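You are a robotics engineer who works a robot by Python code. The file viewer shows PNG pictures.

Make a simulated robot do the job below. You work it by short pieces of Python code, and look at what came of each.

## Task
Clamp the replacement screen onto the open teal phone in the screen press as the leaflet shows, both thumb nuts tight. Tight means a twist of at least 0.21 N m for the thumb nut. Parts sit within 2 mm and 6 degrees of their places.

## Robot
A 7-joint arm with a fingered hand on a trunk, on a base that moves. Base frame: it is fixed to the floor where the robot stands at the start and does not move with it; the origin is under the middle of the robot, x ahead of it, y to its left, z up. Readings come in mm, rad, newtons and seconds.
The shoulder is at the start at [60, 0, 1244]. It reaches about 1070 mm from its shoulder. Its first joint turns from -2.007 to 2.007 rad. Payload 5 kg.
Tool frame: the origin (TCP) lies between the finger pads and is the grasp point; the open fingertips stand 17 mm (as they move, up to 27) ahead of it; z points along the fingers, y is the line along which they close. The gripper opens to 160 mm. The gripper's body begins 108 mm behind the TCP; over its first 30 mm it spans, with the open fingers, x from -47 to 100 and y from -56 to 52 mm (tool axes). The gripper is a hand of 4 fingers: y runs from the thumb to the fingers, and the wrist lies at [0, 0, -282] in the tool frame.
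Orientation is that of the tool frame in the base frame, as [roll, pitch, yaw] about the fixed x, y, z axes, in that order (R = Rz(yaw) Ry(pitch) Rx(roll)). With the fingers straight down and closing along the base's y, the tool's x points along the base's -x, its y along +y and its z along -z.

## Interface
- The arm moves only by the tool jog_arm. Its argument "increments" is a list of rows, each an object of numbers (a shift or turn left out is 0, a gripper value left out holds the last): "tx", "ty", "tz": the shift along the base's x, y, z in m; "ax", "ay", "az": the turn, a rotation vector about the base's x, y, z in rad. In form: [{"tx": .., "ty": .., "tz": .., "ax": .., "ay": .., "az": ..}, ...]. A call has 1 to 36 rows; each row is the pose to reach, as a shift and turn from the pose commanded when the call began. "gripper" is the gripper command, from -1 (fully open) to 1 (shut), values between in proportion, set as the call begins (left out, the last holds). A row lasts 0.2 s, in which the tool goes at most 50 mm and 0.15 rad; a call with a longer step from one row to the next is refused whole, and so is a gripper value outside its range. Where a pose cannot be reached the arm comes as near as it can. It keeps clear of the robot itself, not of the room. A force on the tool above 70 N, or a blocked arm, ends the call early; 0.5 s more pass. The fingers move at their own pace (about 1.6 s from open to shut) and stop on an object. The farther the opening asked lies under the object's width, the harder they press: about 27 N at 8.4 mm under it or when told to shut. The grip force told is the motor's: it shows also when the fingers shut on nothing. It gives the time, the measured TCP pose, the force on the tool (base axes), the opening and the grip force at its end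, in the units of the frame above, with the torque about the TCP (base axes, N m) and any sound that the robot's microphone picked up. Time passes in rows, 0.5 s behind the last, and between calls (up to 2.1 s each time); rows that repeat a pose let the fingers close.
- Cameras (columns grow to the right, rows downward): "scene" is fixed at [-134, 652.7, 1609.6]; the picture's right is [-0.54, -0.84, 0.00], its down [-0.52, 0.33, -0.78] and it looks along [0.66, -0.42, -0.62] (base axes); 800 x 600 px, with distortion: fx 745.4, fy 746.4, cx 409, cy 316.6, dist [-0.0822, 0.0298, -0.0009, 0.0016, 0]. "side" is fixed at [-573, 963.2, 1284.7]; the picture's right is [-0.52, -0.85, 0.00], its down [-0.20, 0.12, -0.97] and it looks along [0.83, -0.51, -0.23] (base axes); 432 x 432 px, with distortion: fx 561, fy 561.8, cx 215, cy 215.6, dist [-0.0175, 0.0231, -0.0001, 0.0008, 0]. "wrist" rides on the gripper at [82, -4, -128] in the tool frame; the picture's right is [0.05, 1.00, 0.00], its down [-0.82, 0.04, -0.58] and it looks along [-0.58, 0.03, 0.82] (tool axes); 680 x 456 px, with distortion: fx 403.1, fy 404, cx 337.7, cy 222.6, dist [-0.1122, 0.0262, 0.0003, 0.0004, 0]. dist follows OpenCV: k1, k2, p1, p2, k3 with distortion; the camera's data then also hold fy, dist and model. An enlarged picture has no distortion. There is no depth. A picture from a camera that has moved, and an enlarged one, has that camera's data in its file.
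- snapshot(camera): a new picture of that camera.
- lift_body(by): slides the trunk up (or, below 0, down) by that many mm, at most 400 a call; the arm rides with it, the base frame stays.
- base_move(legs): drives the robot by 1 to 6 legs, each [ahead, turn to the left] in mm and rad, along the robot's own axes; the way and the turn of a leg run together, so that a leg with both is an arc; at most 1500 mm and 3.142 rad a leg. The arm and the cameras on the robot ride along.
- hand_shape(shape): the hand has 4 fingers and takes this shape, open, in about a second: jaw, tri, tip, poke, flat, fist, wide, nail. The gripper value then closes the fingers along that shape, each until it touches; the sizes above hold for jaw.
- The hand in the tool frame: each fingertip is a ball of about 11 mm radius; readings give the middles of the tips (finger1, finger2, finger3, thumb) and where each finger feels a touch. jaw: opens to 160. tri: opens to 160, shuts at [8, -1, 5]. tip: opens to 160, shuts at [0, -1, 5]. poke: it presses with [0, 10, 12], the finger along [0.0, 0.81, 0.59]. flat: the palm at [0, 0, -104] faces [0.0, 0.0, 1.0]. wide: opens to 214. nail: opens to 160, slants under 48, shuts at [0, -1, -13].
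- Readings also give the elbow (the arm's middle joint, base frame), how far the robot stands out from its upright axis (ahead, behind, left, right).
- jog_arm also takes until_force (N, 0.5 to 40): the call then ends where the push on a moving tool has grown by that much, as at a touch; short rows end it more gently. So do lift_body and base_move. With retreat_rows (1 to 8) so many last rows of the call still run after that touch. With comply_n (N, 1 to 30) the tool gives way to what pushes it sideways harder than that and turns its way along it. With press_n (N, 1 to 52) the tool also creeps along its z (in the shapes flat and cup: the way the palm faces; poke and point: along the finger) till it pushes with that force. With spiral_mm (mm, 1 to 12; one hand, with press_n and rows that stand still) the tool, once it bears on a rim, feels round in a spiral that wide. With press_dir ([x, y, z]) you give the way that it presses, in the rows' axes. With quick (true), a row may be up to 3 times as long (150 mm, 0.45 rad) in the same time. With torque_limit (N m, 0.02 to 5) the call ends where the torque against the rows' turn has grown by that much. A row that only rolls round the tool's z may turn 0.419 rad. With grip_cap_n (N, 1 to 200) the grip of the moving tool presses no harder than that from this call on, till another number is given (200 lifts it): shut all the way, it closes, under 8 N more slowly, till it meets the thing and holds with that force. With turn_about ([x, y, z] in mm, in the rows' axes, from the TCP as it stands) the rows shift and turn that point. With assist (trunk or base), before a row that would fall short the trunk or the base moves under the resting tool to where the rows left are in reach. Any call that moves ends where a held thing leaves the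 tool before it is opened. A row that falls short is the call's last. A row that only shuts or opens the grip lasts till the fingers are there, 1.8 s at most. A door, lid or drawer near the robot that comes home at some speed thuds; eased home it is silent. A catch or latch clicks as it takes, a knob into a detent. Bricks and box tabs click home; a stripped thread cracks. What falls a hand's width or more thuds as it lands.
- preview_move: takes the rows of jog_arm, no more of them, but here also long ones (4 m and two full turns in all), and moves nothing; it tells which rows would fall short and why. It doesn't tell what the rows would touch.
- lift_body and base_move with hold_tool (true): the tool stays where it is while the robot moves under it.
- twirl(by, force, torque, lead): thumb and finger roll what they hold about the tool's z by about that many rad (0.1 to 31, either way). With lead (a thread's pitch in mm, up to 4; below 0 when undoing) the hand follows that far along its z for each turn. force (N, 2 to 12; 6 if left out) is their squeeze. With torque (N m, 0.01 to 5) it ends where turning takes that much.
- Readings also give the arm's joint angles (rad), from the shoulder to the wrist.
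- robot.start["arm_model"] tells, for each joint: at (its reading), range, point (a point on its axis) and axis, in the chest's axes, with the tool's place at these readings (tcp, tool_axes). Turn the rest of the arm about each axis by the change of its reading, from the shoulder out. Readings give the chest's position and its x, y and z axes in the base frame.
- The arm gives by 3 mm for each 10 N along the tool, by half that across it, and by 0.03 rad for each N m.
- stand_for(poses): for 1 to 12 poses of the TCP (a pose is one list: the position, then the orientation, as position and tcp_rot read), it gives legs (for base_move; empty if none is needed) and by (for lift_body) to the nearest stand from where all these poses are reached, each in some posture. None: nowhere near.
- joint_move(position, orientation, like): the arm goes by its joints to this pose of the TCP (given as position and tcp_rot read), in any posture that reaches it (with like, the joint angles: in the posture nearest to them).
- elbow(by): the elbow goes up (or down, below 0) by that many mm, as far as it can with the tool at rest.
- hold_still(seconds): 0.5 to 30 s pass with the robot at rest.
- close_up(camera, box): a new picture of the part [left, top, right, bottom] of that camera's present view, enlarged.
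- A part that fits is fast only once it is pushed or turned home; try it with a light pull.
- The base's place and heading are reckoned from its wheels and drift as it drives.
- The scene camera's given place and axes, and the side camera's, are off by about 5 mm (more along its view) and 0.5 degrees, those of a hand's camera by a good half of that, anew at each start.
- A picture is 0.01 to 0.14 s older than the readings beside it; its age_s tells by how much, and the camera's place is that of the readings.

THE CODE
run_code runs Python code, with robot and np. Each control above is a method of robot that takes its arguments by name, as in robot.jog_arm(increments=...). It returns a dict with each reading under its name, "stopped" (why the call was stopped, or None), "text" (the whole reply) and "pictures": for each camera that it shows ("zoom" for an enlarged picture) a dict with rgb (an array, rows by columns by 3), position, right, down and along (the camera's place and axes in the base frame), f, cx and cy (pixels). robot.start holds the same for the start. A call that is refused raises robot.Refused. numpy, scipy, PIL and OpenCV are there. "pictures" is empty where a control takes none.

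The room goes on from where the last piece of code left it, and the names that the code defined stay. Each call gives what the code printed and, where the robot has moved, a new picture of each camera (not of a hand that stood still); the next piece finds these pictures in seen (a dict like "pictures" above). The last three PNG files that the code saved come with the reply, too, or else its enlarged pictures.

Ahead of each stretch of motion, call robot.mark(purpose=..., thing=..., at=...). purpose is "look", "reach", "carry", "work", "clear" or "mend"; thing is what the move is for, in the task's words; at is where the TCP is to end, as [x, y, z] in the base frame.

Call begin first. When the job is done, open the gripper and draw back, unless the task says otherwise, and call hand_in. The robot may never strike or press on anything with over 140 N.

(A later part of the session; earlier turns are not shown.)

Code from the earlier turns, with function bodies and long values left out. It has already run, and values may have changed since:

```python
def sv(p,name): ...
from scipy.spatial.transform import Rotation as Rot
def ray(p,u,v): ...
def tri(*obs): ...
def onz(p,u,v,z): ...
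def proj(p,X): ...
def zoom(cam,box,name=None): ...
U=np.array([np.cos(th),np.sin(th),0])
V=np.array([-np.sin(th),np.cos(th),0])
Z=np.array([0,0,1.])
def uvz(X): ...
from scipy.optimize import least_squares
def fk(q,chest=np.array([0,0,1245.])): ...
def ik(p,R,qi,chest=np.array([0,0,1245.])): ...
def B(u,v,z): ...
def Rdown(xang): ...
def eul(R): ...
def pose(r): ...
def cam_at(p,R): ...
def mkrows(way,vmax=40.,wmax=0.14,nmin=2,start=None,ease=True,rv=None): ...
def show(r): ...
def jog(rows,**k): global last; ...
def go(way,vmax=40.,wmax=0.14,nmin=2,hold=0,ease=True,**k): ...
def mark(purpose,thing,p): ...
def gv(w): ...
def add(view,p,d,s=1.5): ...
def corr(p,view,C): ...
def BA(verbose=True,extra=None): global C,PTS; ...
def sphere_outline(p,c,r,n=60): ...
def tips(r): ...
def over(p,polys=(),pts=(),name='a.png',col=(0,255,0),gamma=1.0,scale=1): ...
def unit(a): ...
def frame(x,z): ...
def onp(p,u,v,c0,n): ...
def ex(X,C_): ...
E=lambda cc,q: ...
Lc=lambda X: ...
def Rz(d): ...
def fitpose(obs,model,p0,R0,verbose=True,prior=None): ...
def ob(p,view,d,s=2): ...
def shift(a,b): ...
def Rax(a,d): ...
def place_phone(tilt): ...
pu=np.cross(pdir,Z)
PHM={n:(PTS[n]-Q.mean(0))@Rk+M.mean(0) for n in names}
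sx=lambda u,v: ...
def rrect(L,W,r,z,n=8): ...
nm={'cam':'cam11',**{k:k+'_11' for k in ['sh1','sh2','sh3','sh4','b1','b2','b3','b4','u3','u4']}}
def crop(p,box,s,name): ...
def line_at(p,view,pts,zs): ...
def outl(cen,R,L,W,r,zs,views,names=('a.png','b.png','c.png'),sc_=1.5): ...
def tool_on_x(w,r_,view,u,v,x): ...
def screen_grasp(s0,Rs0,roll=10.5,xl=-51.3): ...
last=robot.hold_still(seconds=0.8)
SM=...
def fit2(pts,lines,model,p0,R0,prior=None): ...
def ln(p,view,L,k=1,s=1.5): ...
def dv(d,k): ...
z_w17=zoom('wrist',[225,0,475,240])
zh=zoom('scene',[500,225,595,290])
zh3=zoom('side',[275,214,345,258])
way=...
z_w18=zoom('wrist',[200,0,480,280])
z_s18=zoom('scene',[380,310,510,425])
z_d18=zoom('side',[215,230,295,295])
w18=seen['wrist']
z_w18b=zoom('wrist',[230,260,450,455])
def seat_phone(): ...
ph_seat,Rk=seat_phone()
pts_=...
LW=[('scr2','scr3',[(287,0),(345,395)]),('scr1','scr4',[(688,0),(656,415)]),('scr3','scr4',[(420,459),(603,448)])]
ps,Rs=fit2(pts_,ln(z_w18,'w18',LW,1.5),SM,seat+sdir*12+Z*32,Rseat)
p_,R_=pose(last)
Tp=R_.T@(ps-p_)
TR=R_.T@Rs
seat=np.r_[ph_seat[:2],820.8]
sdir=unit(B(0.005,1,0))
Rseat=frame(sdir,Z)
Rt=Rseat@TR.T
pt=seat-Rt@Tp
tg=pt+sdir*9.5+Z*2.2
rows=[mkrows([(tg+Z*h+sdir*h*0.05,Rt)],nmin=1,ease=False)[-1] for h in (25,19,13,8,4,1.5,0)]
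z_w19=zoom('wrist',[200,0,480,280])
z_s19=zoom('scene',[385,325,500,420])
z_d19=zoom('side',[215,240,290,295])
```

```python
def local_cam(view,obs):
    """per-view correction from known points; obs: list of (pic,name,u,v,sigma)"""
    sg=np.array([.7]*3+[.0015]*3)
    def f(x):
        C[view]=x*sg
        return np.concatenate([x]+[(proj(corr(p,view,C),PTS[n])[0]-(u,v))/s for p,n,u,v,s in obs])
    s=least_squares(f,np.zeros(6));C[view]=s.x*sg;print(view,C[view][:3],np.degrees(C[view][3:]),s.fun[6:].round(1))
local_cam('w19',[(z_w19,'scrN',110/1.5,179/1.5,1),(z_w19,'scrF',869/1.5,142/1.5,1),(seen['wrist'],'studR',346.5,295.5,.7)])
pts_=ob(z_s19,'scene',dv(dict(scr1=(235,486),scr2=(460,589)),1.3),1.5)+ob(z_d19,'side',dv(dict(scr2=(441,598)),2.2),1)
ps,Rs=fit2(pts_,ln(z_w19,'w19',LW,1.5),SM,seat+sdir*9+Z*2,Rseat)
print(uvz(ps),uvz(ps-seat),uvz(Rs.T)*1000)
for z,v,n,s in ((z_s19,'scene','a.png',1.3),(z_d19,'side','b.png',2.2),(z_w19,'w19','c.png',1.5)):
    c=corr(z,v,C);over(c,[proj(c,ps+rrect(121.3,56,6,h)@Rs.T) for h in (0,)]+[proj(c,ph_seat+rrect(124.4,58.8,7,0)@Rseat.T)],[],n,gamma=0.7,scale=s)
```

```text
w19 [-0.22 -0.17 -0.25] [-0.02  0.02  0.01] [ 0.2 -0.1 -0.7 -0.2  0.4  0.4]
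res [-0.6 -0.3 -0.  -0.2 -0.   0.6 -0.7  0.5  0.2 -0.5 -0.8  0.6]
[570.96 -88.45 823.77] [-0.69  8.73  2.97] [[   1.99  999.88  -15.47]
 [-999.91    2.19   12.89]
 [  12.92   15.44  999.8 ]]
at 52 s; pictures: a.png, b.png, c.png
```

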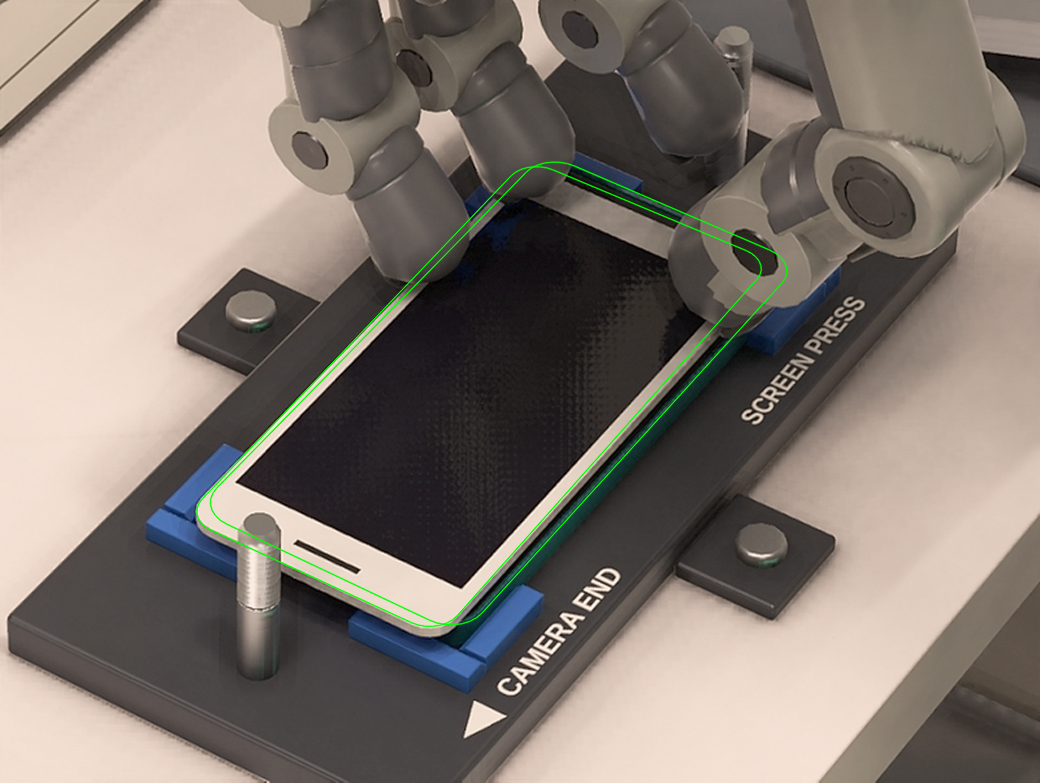

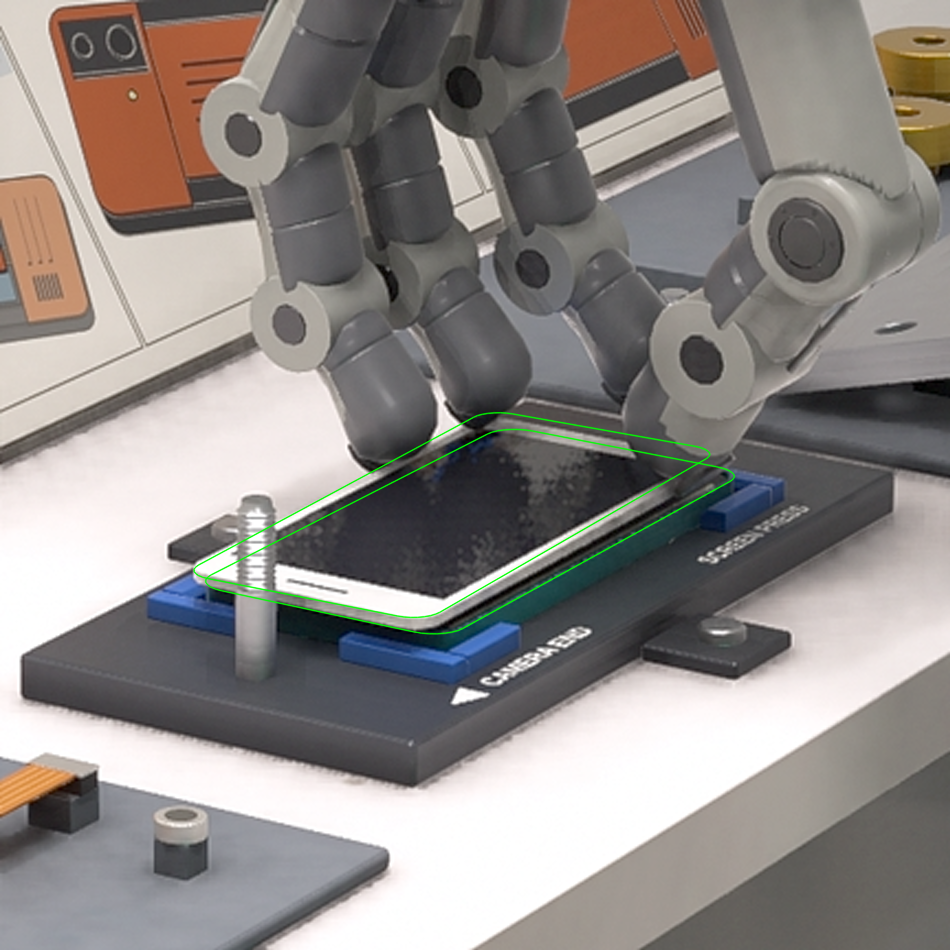

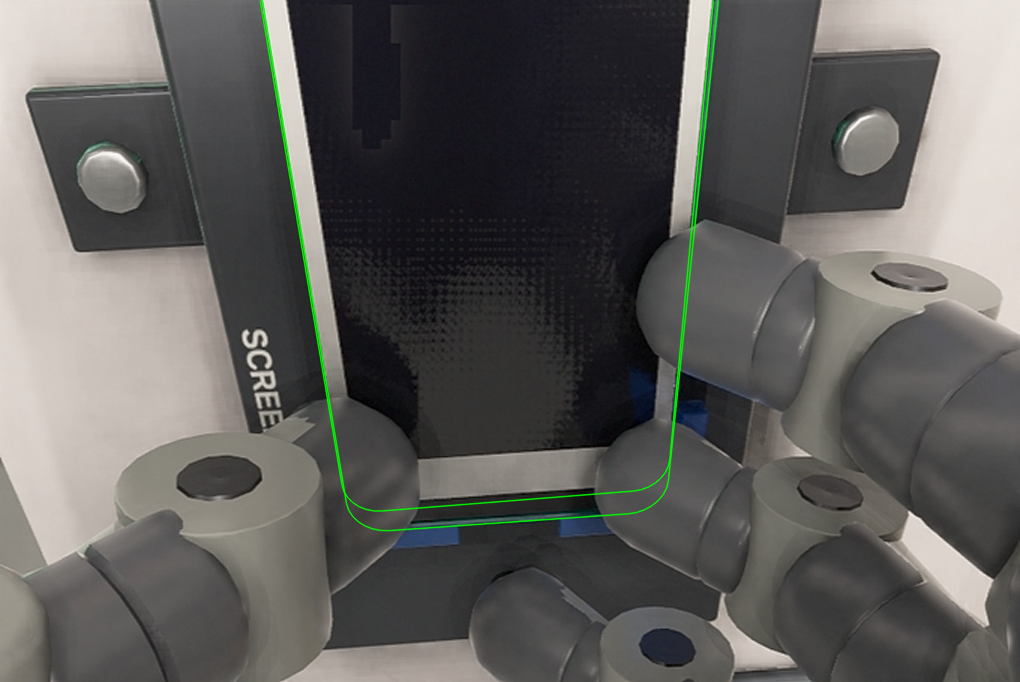

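```python
p_,R_=pose(last)
r=go([(p_+U*0.6+V*0.4-Z*0.8,R_)],nmin=1,ease=False,hold=4,gripper=gv(25))
z_w20=zoom('wrist',[200,0,480,280]);over(z_w20,name='c.png',gamma=0.6,scale=1.5)
z_s20=zoom('scene',[385,325,500,420]);over(z_s20,name='a.png',gamma=0.7,scale=1.3)
z_d20=zoom('side',[215,240,290,295]);over(z_d20,name='b.png',gamma=0.7,scale=2.2)
print(uvz(tips(last)))
```

```text
t 52.6 stop stopped in row 3: the held thing left the tool; the commanded pose is now the measured one uvz [ 568.59 -134.83  838.3 ] xang 84.96 zaxis [  75.  -73. -995.] F [-2.63  0.75 -0.2 ] M [ 0.01  0.05 -0.03] w 24.7 ff 8.8
   mean force: [-0.09, -0.75, -0.08]
   fingertips: [[29.9, 22.9, 5.0], [-0.2, 23.0, 4.5], [-30.0, 7.1, 4.8], [0.6, -23.6, 3.6]]
   touch: [-, -, -, [8.3, -26.4, 16.7]]
   joint angles: [-0.471, 0.784, -0.19, 2.173, 0.496, 0.15, -0.562]
   joints allow a turn about the tool's z of: [4.538, -4.014]
   robot x, y, heading: [89.3, 0.9, 0.004]
   stopped in row 3: the held thing left the tool; the commanded pose is now the measured one
[[ 594.33 -107.35  833.22]
 [ 591.76 -137.24  835.71]
 [ 573.38 -165.58  836.08]
 [ 545.47 -132.56  832.76]]
at 53 s; pictures: scene, wrist, side, c.png, a.png, b.png
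```

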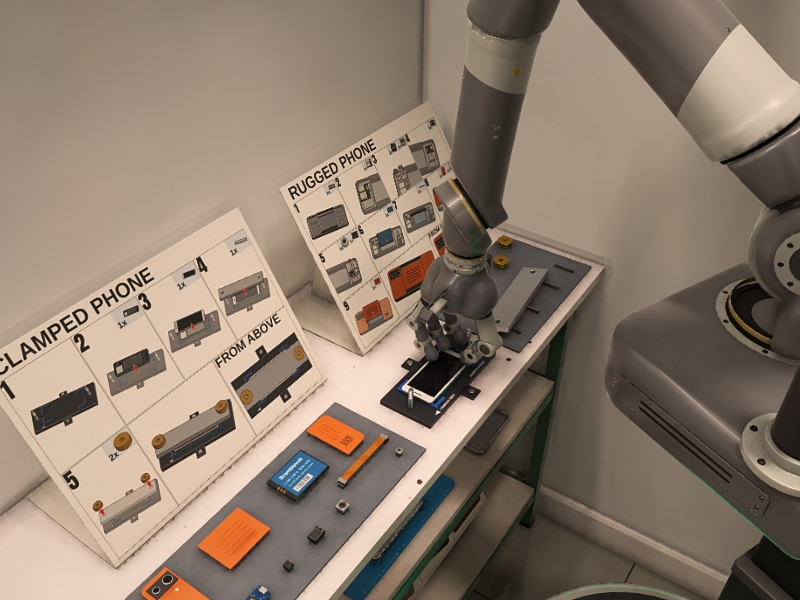

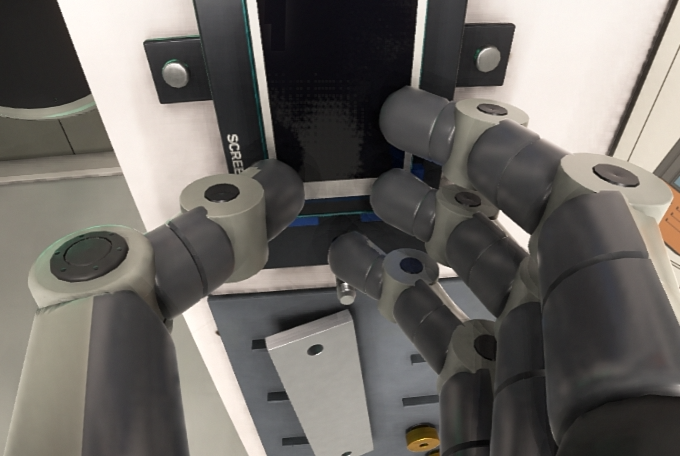

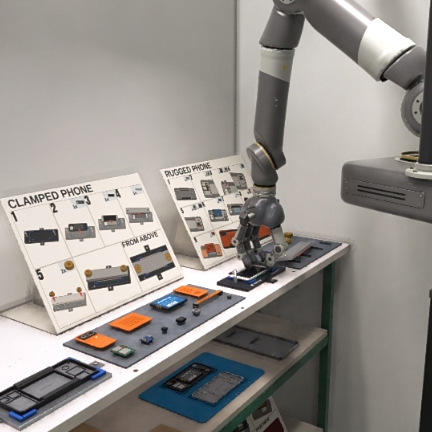

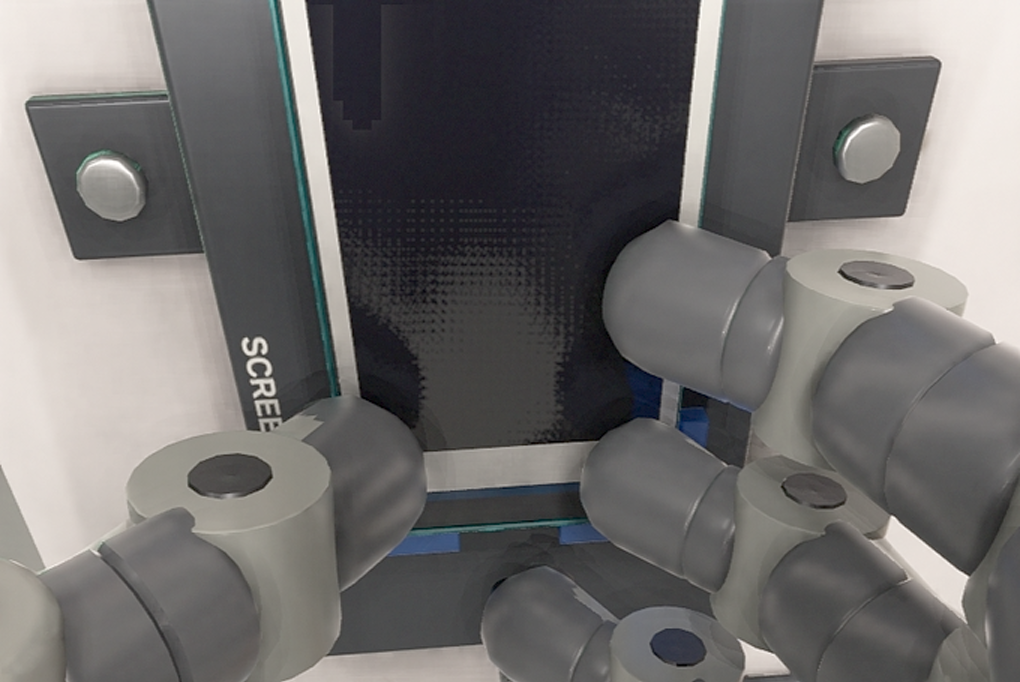

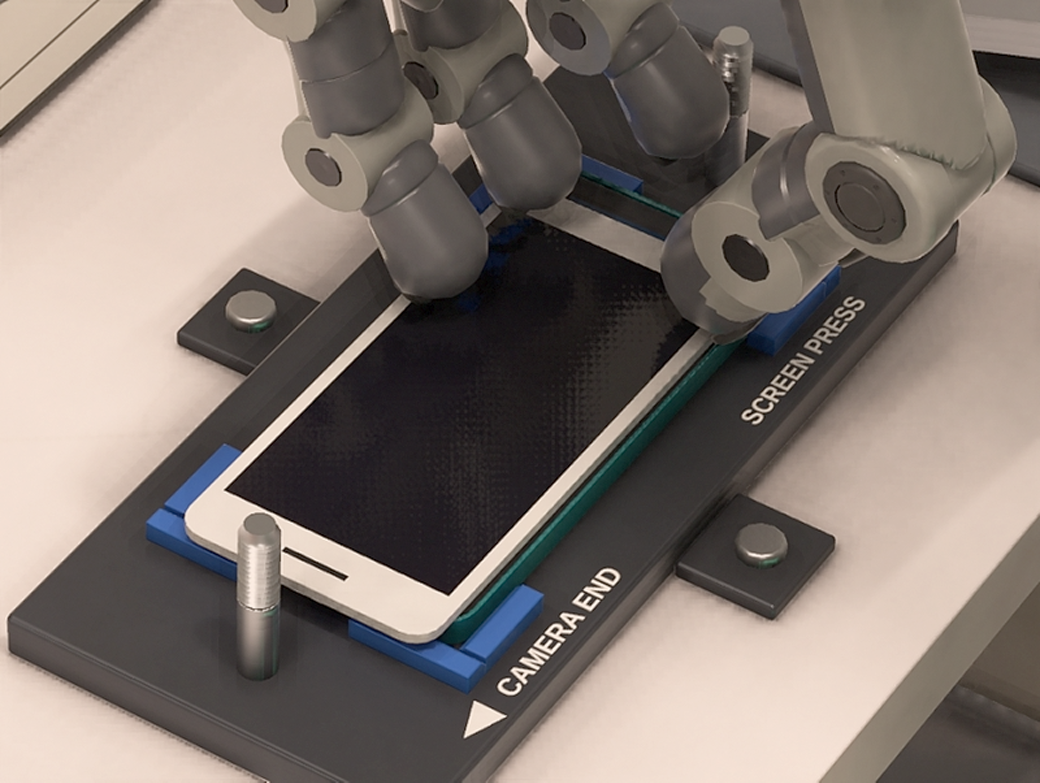

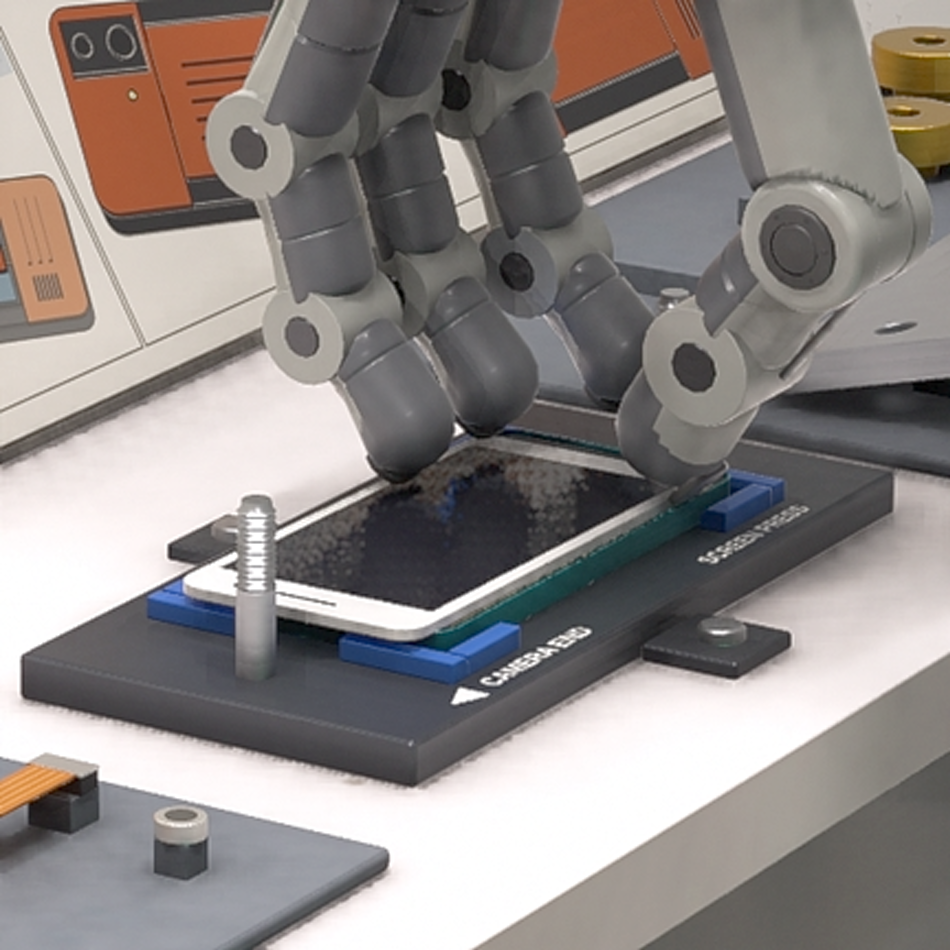

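```python
local_cam('w20',[(z_w20,'scrN',110/1.5,187/1.5,1),(z_w20,'scrF',870/1.5,149/1.5,1),(seen['wrist'],'studR',347.5,299,.7)])
pts_=ob(z_s20,'scene',dv(dict(scr1=(224,490),scr2=(447,596)),1.3),1.5)+ob(z_d20,'side',dv(dict(scr2=(429,611)),2.2),1)
LW20=[('scr2','scr3',[(303,0),(359,395)]),('scr1','scr4',[(700,0),(660,415)]),('scr3','scr4',[(428,450),(597,441)])]
ps,Rs=fit2(pts_,ln(z_w20,'w20',LW20,1.5),SM,seat+sdir*11+Z*1,Rseat)
print(uvz(ps),uvz(ps-seat),uvz(Rs.T)*1000)
print(uvz(ps+np.array([[60,28,0],[60,-28,0],[-60,28,0],[-60,-28,0]])@Rs.T))
for z,v,n,s in ((z_s20,'scene','a.png',1.3),(z_d20,'side','b.png',2.2),(z_w20,'w20','c.png',1.5)):
    c=corr(z,v,C);over(c,[proj(c,ps+rrect(121.3,56,6,h)@Rs.T) for h in (0,)]+[proj(c,ph_seat+rrect(124.4,58.8,7,0)@Rseat.T)],[],n,gamma=0.7,scale=s)
```

```text
w20 [-0.29  0.    0.41] [-0.   -0.01 -0.03] [ 0.1 -0.3  0.1  0.  -0.4  0.5]
res [-0.4 -0.1  0.3  0.2  0.3 -0.   0.3 -0.4  0.3 -0.1 -0.3  0.4]
[572.74 -87.96 820.57] [ 1.09  9.22 -0.23] [[   9.56  999.95    2.41]
 [-999.95    9.56    1.17]
 [   1.15   -2.42 1000.  ]]
[[ 545.31  -27.69  820.75]
 [ 601.31  -28.23  820.69]
 [ 544.17 -147.69  820.46]
 [ 600.16 -148.22  820.4 ]]
at 53 s; pictures: a.png, b.png, c.png
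```

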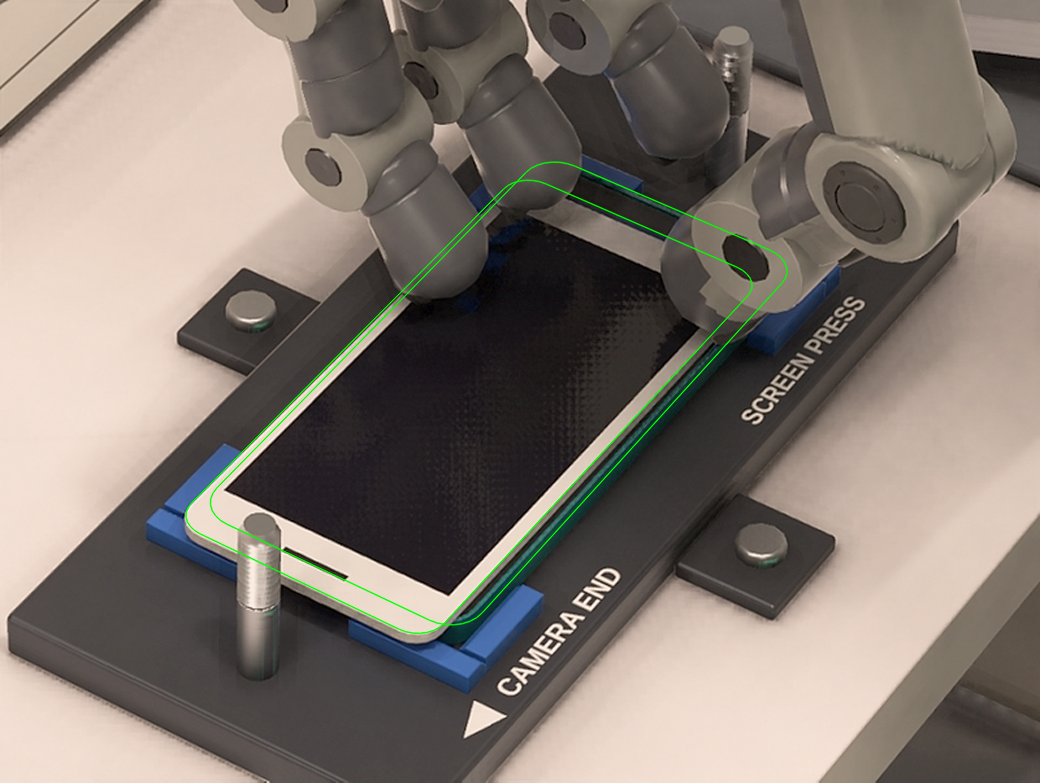

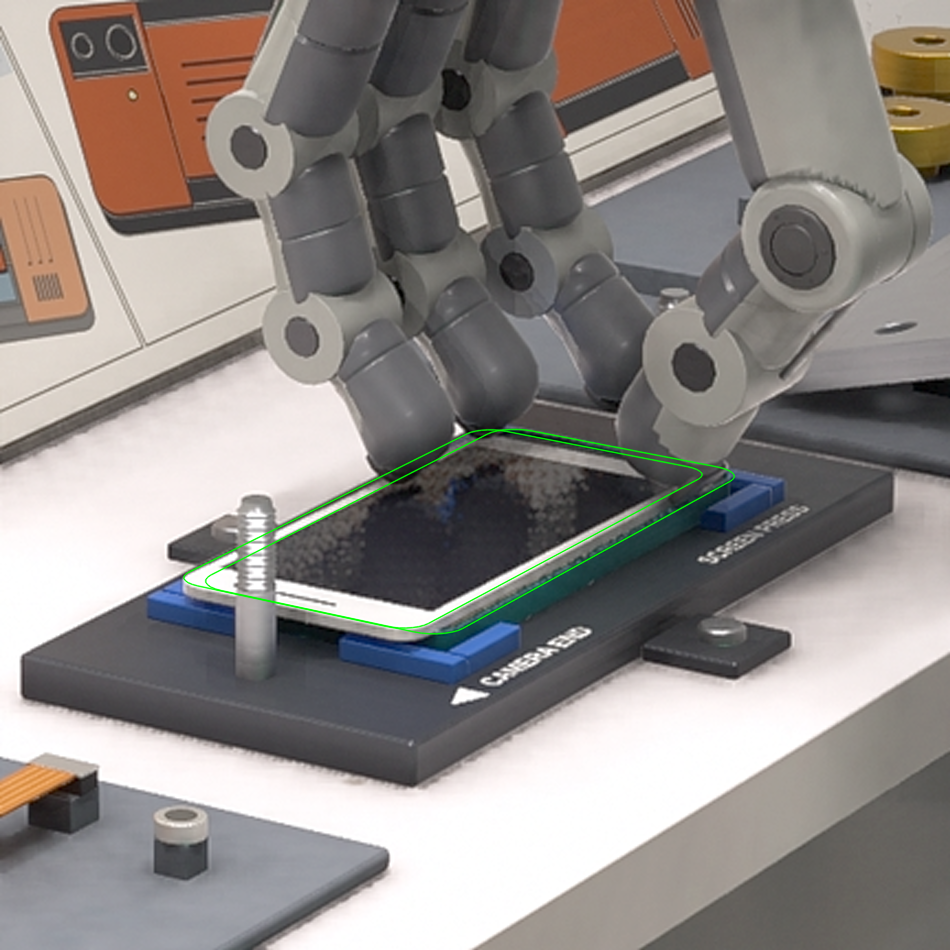

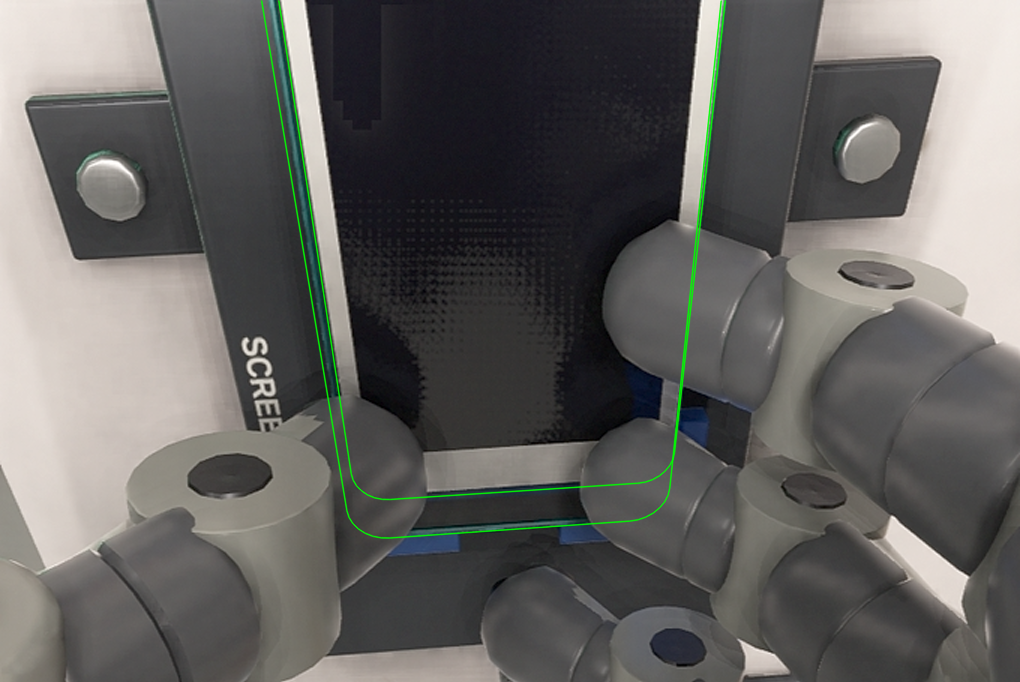

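```python
c=corr(z_w20,'w20',C);print('near end',(onp(c,500/1.5,487/1.5,ps,Rs[:,2])-ps)@Rs,'sides',[(onp(c,u/1.5,v/1.5,ps,Rs[:,2])-ps)@Rs for u,v in((277,0),(722,0))])
c=corr(z_s20,'scene',C);print('far end',(onp(c,330/1.3,598/1.3,ps,Rs[:,2])-ps)@Rs)
p_,R_=pose(last)
ps_=ps+Rs[:,0]*0.6
Rg=Rax(sdir,-2.75)@frame(Rs[:,0]*[1,1,0],-Z);print(uvz(Rg.T))
pg=np.r_[(ps_-pu*1.0)[:2],836.4]
mark('mend','replacement screen',pg)
way=[(p_+Z*4.5+V*3,R_),(pg+Z*6-V*8,Rg),(pg+Z*3,Rg),(pg,Rg)]
rows=mkrows(way,vmax=[3,12,5,1.5],ease=False);print(len(rows))
r=jog(rows,gripper=gv(42),until_force=3)
print(uvz(tips(last)))
z_w21=zoom('wrist',[200,0,480,280]);over(z_w21,name='c.png',gamma=0.6,scale=1.5)
z_s21=zoom('scene',[385,325,500,420]);over(z_s21,name='a.png',gamma=0.7,scale=1.3)
z_d21=zoom('side',[225,250,280,290]);over(z_d21,name='b.png',gamma=0.7,scale=2.2)
```

```text
near end [-59.69   2.45  -0.  ] sides [array([16.49, 28.13,  0.  ]), array([ 14.53, -27.67,  -0.  ])]
far end [61.1   7.35 -0.  ]
[[ 0.01  1.    0.  ]
 [ 1.   -0.01  0.05]
 [ 0.05 -0.   -1.  ]]
9
t 55.8 stop None uvz [571.71 -86.86 835.6 ] xang 89.37 zaxis [  48.   -9. -999.] F [0.26 0.32 0.5 ] M [-0.03  0.05 -0.01] w 42.2 ff 0.0
   fingertips: [[30.0, 30.1, 5.6], [-0.6, 32.0, 6.6], [-30.5, 31.4, 5.9], [0.0, -34.8, 4.3]]
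   touch: [-, -, -, [0.6, -28.6, 15.3]]
   joint angles: [-0.494, 0.787, -0.14, 2.145, 0.463, 0.22, -0.579]
   joints allow a turn about the tool's z of: [4.538, -3.84]
   robot x, y, heading: [89.3, 0.9, 0.004]
[[ 602.37  -57.23  831.23]
 [ 603.98  -87.85  830.57]
 [ 603.02 -117.74  831.48]
 [ 537.16  -86.53  829.61]]
at 56 s; pictures: scene, wrist, side, c.png, a.png, b.png
```

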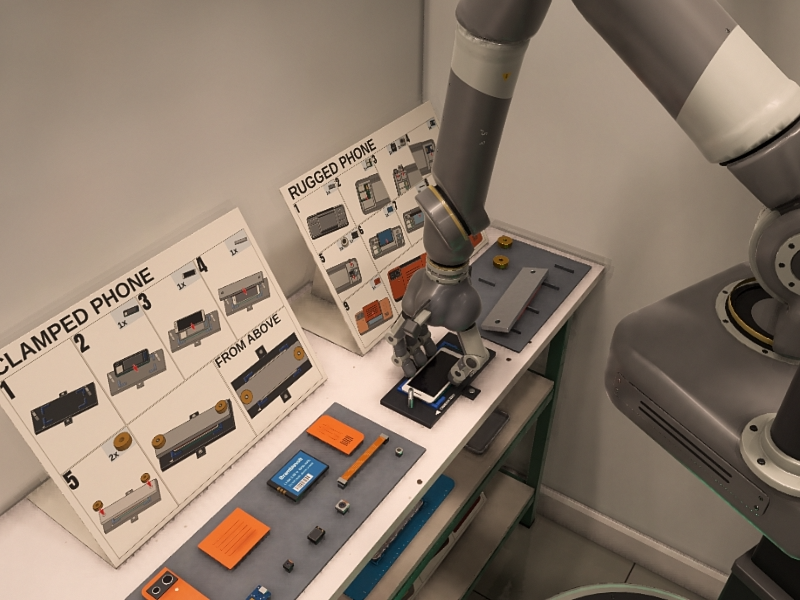

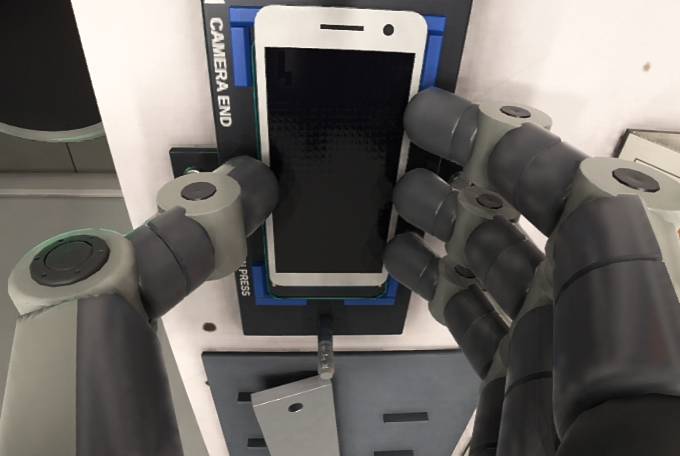

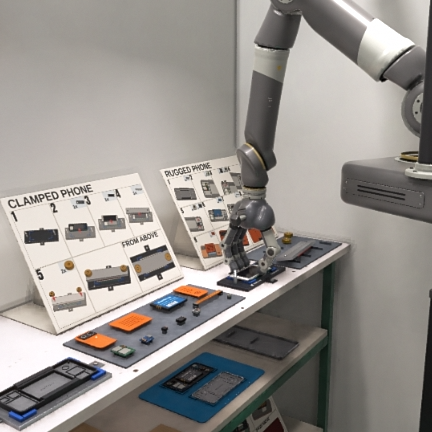

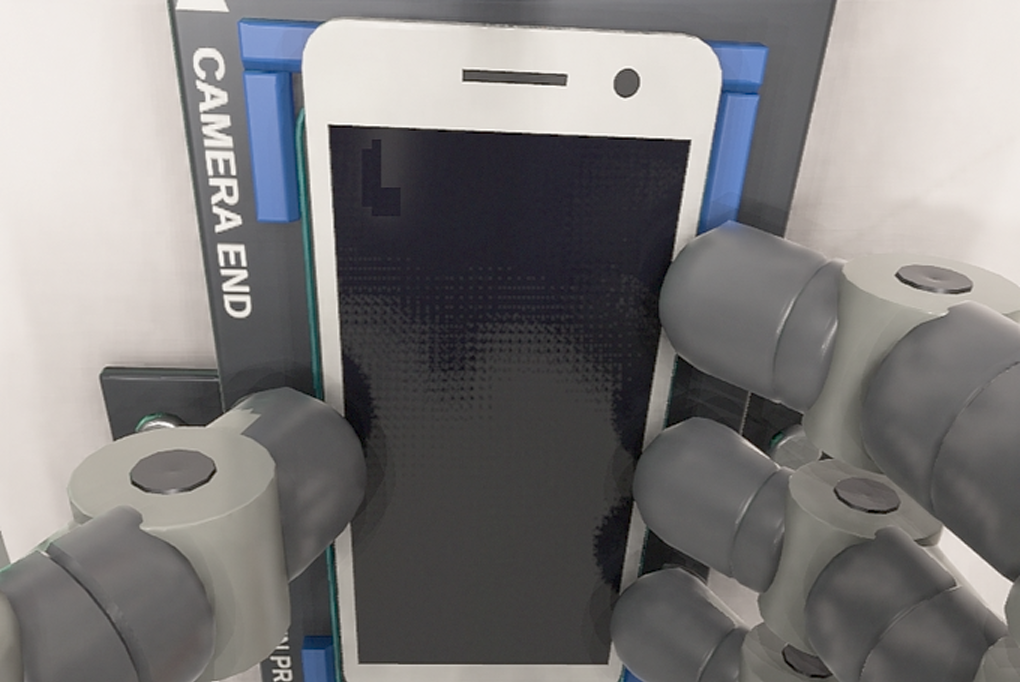

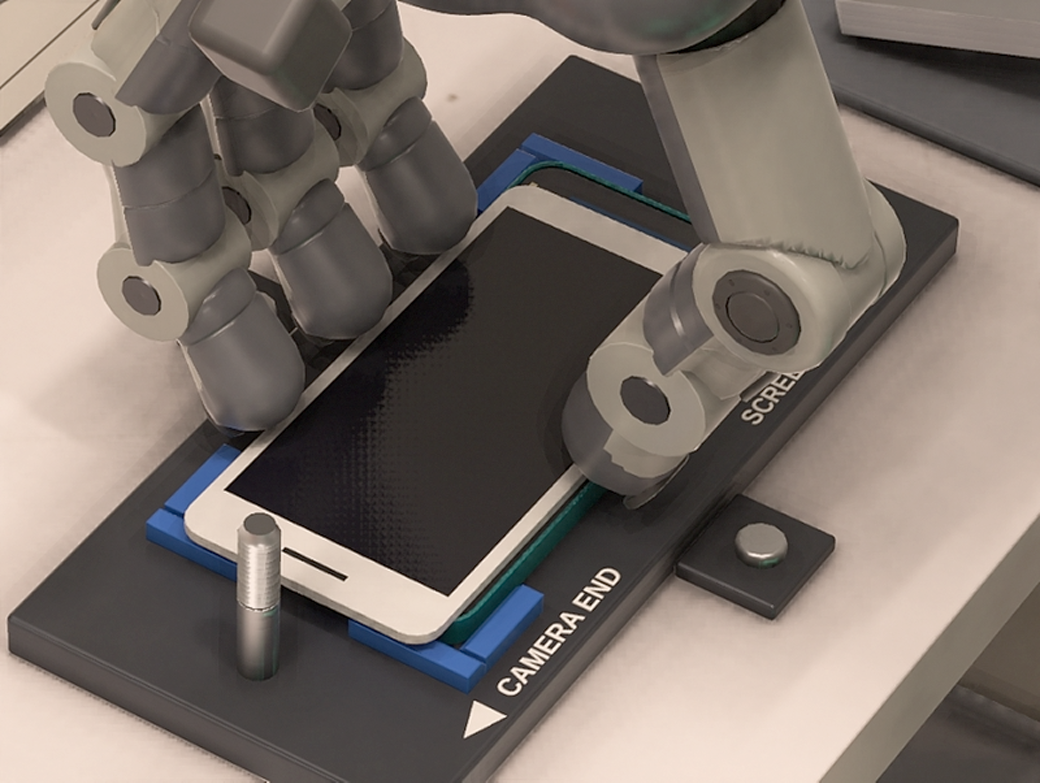

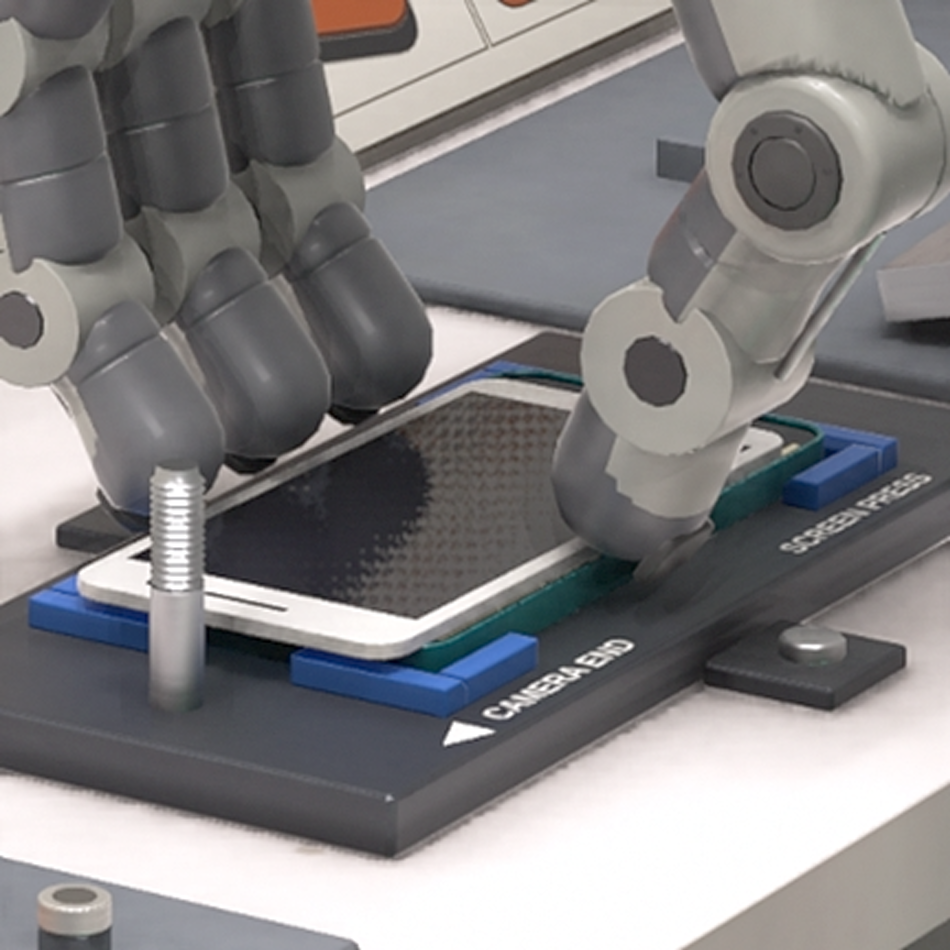

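```python
p_,R_=pose(last)
piv=p_+R_@np.array([0,28,18.])
dR=Rax(sdir,0.7)
r=go([(piv+dR@(p_-piv),dR@R_)],nmin=1,ease=False,hold=7,gripper=1.0,grip_cap_n=6)
print(uvz(tips(last)))
z_w22=zoom('wrist',[190,0,490,330]);over(z_w22,name='c.png',gamma=0.6,scale=1.7)
z_s22=zoom('scene',[385,325,500,420]);over(z_s22,name='a.png',gamma=0.7,scale=1.3)
z_d22=zoom('side',[225,250,280,290]);over(z_d22,name='b.png',gamma=0.7,scale=2.2)
```

```text
t 57.5 stop None uvz [572.19 -87.74 836.7 ] xang 89.32 zaxis [  44.    0. -999.] F [-2.53 -0.5   2.5 ] M [ 0.02  0.01 -0.01] w 29.9 ff 6.3
   mean force: [-1.14, -0.3, 2.99]
   fingertips: [[30.0, 28.6, 6.7], [1.4, 25.0, 5.7], [-29.7, 24.0, 6.0], [-0.1, -26.3, 4.9]]
   touch: [[24.1, 28.1, 18.0], -, -, [1.2, -28.7, 18.0]]
   joint angles: [-0.485, 0.785, -0.136, 2.142, 0.457, 0.234, -0.586]
   joints allow a turn about the tool's z of: [4.538, -3.84]
   robot x, y, heading: [89.3, 0.9, 0.004]
[[ 601.41  -58.08  831.28]
 [ 597.43  -86.63  832.1 ]
 [ 596.07 -117.72  831.72]
 [ 546.13  -87.52  830.66]]
at 58 s; pictures: scene, wrist, side, c.png, a.png, b.png
```

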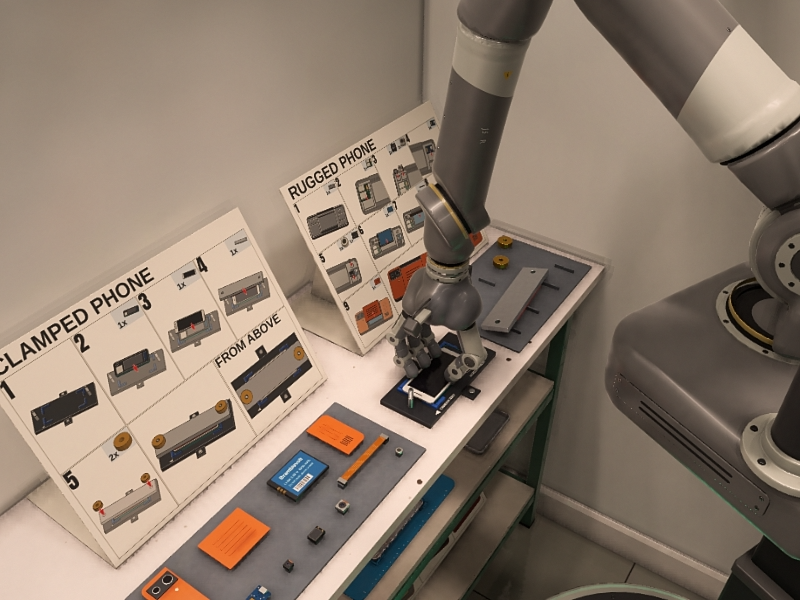

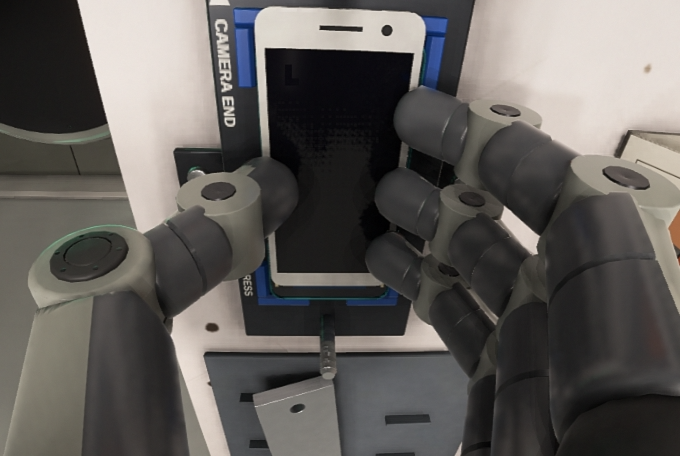

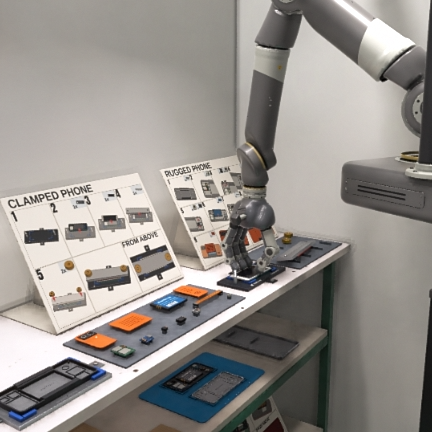

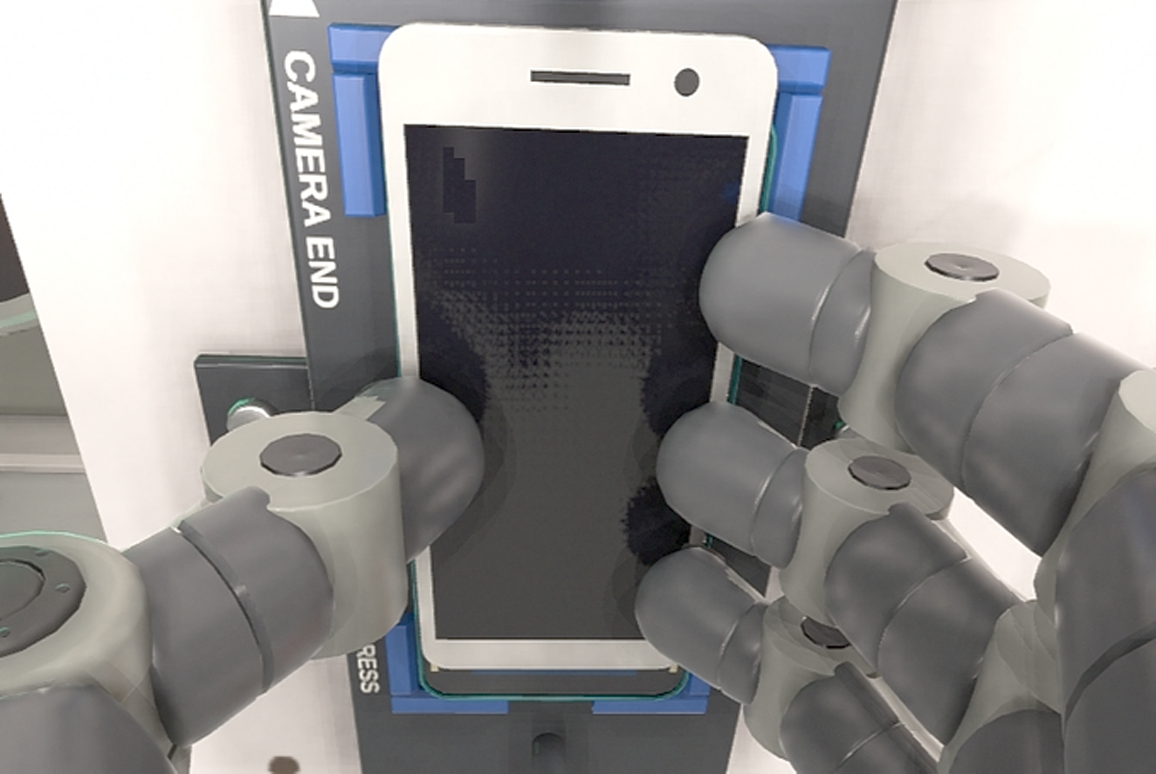

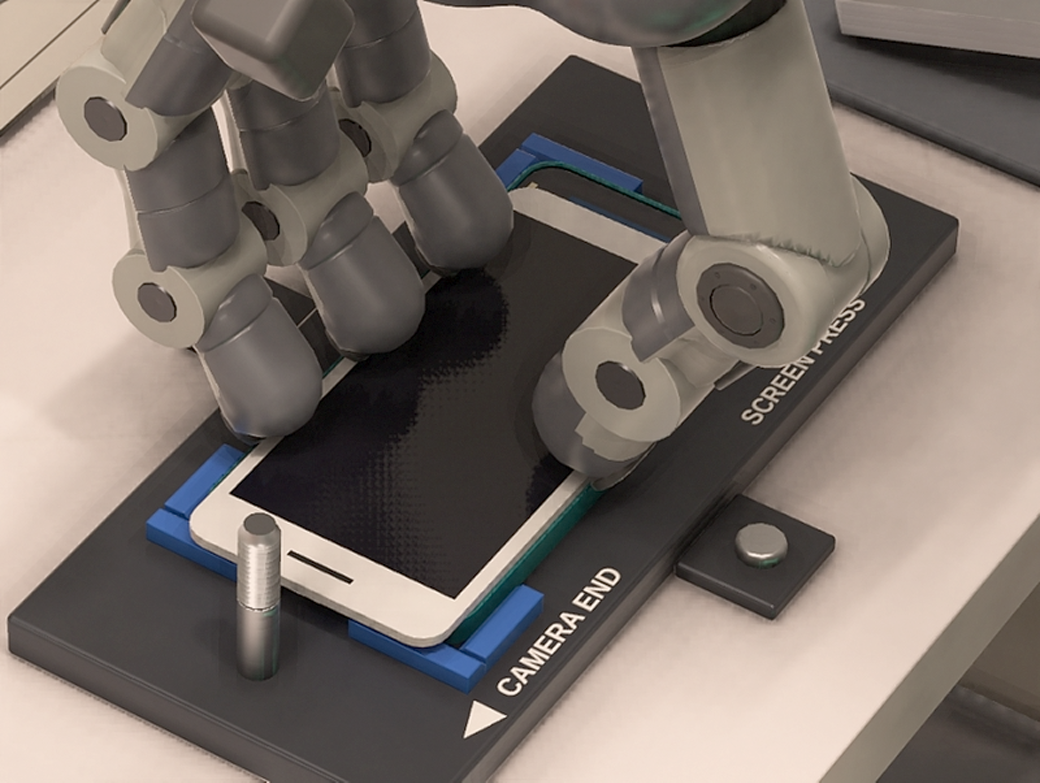

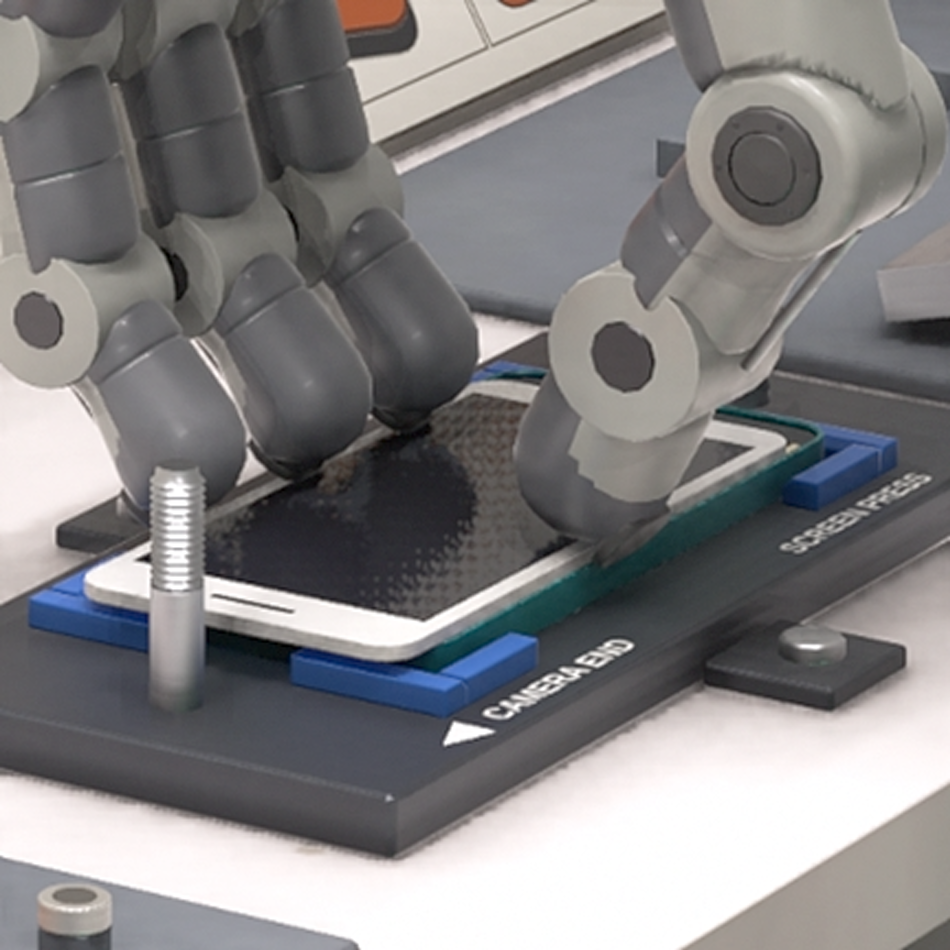

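```python
SM={k:v-np.array([0.7,0,0]) for k,v in SM.items()} if abs(SM['scr1'][0]-48.5)<1e-6 else SM
w22=seen['wrist']
k=1.7
local_cam('w22',[(z_w22,'bkLN',328/k,26/k,1),(z_w22,'bkLF',830/k,50/k,1),(z_w22,'bkRN',393/k,712/k,1),(z_w22,'bkRF',707/k,711/k,1.5),(w22,'studR',329,375,.7)])
pts_=ob(z_w22,'w22',dv(dict(scr2=(404,124),scr1=(749,137),scr3=(436,639),fcam=(686,81)),k),1)+ob(z_s22,'scene',dv(dict(scr1=(229,493),scr2=(453,599)),1.3),1.5)+ob(z_d22,'side',dv(dict(scr2=(421,620)),2.2),1)
ps,Rs=fit2(pts_,[],SM,seat+sdir*10,Rseat)
print(uvz(ps),uvz(ps-seat),uvz(Rs.T)*1000)
print(uvz(ps+np.array([[60,28,0],[60,-28,0],[-60,28,0],[-60,-28,0]])@Rs.T))
c=corr(z_w22,'w22',C)
print('screen near end',uvz(onp(c,550/k,669/k,ps,Rs[:,2])),'rim in/out',uvz(onz(c,550/k,694/k,817.65)),uvz(onz(c,550/k,700/k,817.65)))
```

```text
w22 [-1.12 -0.21 -0.72] [ 0.03  0.05 -0.04] [-0.2  0.7  0.3 -0.5  0.4 -0.6 -0.7  0.2 -0.9 -0.2]
res [ 0.  -0.7 -0.1 -1.1 -0.1  0.   1.3  1.1  0.1  0.1  0.9 -0.3  1.   0.2]
[571.95 -87.68 819.97] [ 0.31  9.5  -0.83] [[    1.56   999.98     6.59]
 [-1000.       1.55     1.85]
 [    1.84    -6.6    999.98]]
[[ 544.05  -27.64  820.42]
 [ 600.05  -27.73  820.32]
 [ 543.86 -147.64  819.63]
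 [ 599.86 -147.73  819.52]]
screen near end [ 570.76 -148.07  819.58] rim in/out [ 571.05 -157.6   817.65] [ 571.1  -159.48  817.65]
at 58 s; pictures: none, as the robot has not moved
```

```python
p_,R_=pose(last)
mark('work','replacement screen',p_-sdir*9.8)
rows=[mkrows([(p_-sdir*d,R_)],nmin=1,ease=False)[-1] for d in (1.5,4,6.5,8.2,9.2,9.8)]
r=jog(rows,until_force=5)
z_w23=zoom('wrist',[190,0,490,330]);over(z_w23,name='c.png',gamma=0.6,scale=1.7)
z_s23=zoom('scene',[385,325,500,420]);over(z_s23,name='a.png',gamma=0.7,scale=1.3)
z_d23=zoom('side',[225,250,280,290]);over(z_d23,name='b.png',gamma=0.7,scale=2.2)
```

```text
t 59.3 stop stopped in row 6: the held thing left the tool; the commanded pose is now the measured one uvz [569.36 -96.67 836.6 ] xang 89.32 zaxis [  35.    5. -999.] F [-1.16  1.07 -0.1 ] M [ 0.    0.   -0.01] w 28.4 ff 6.2
   fingertips: [[29.5, 23.9, 5.4], [1.4, 25.0, 5.7], [-29.7, 24.0, 6.0], [0.0, -24.8, 3.3]]
   touch: [-, [5.6, 22.8, 18.1], [-24.6, 21.7, 18.1], [-7.8, -26.9, 18.1]]
   joint angles: [-0.464, 0.787, -0.136, 2.14, 0.447, 0.241, -0.599]
   joints allow a turn about the tool's z of: [4.538, -3.84]
   robot x, y, heading: [89.4, 0.9, 0.004]
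   stopped in row 6: the held thing left the tool; the commanded pose is now the measured one
at 59 s; pictures: scene, wrist, side, c.png, a.png, b.png
```

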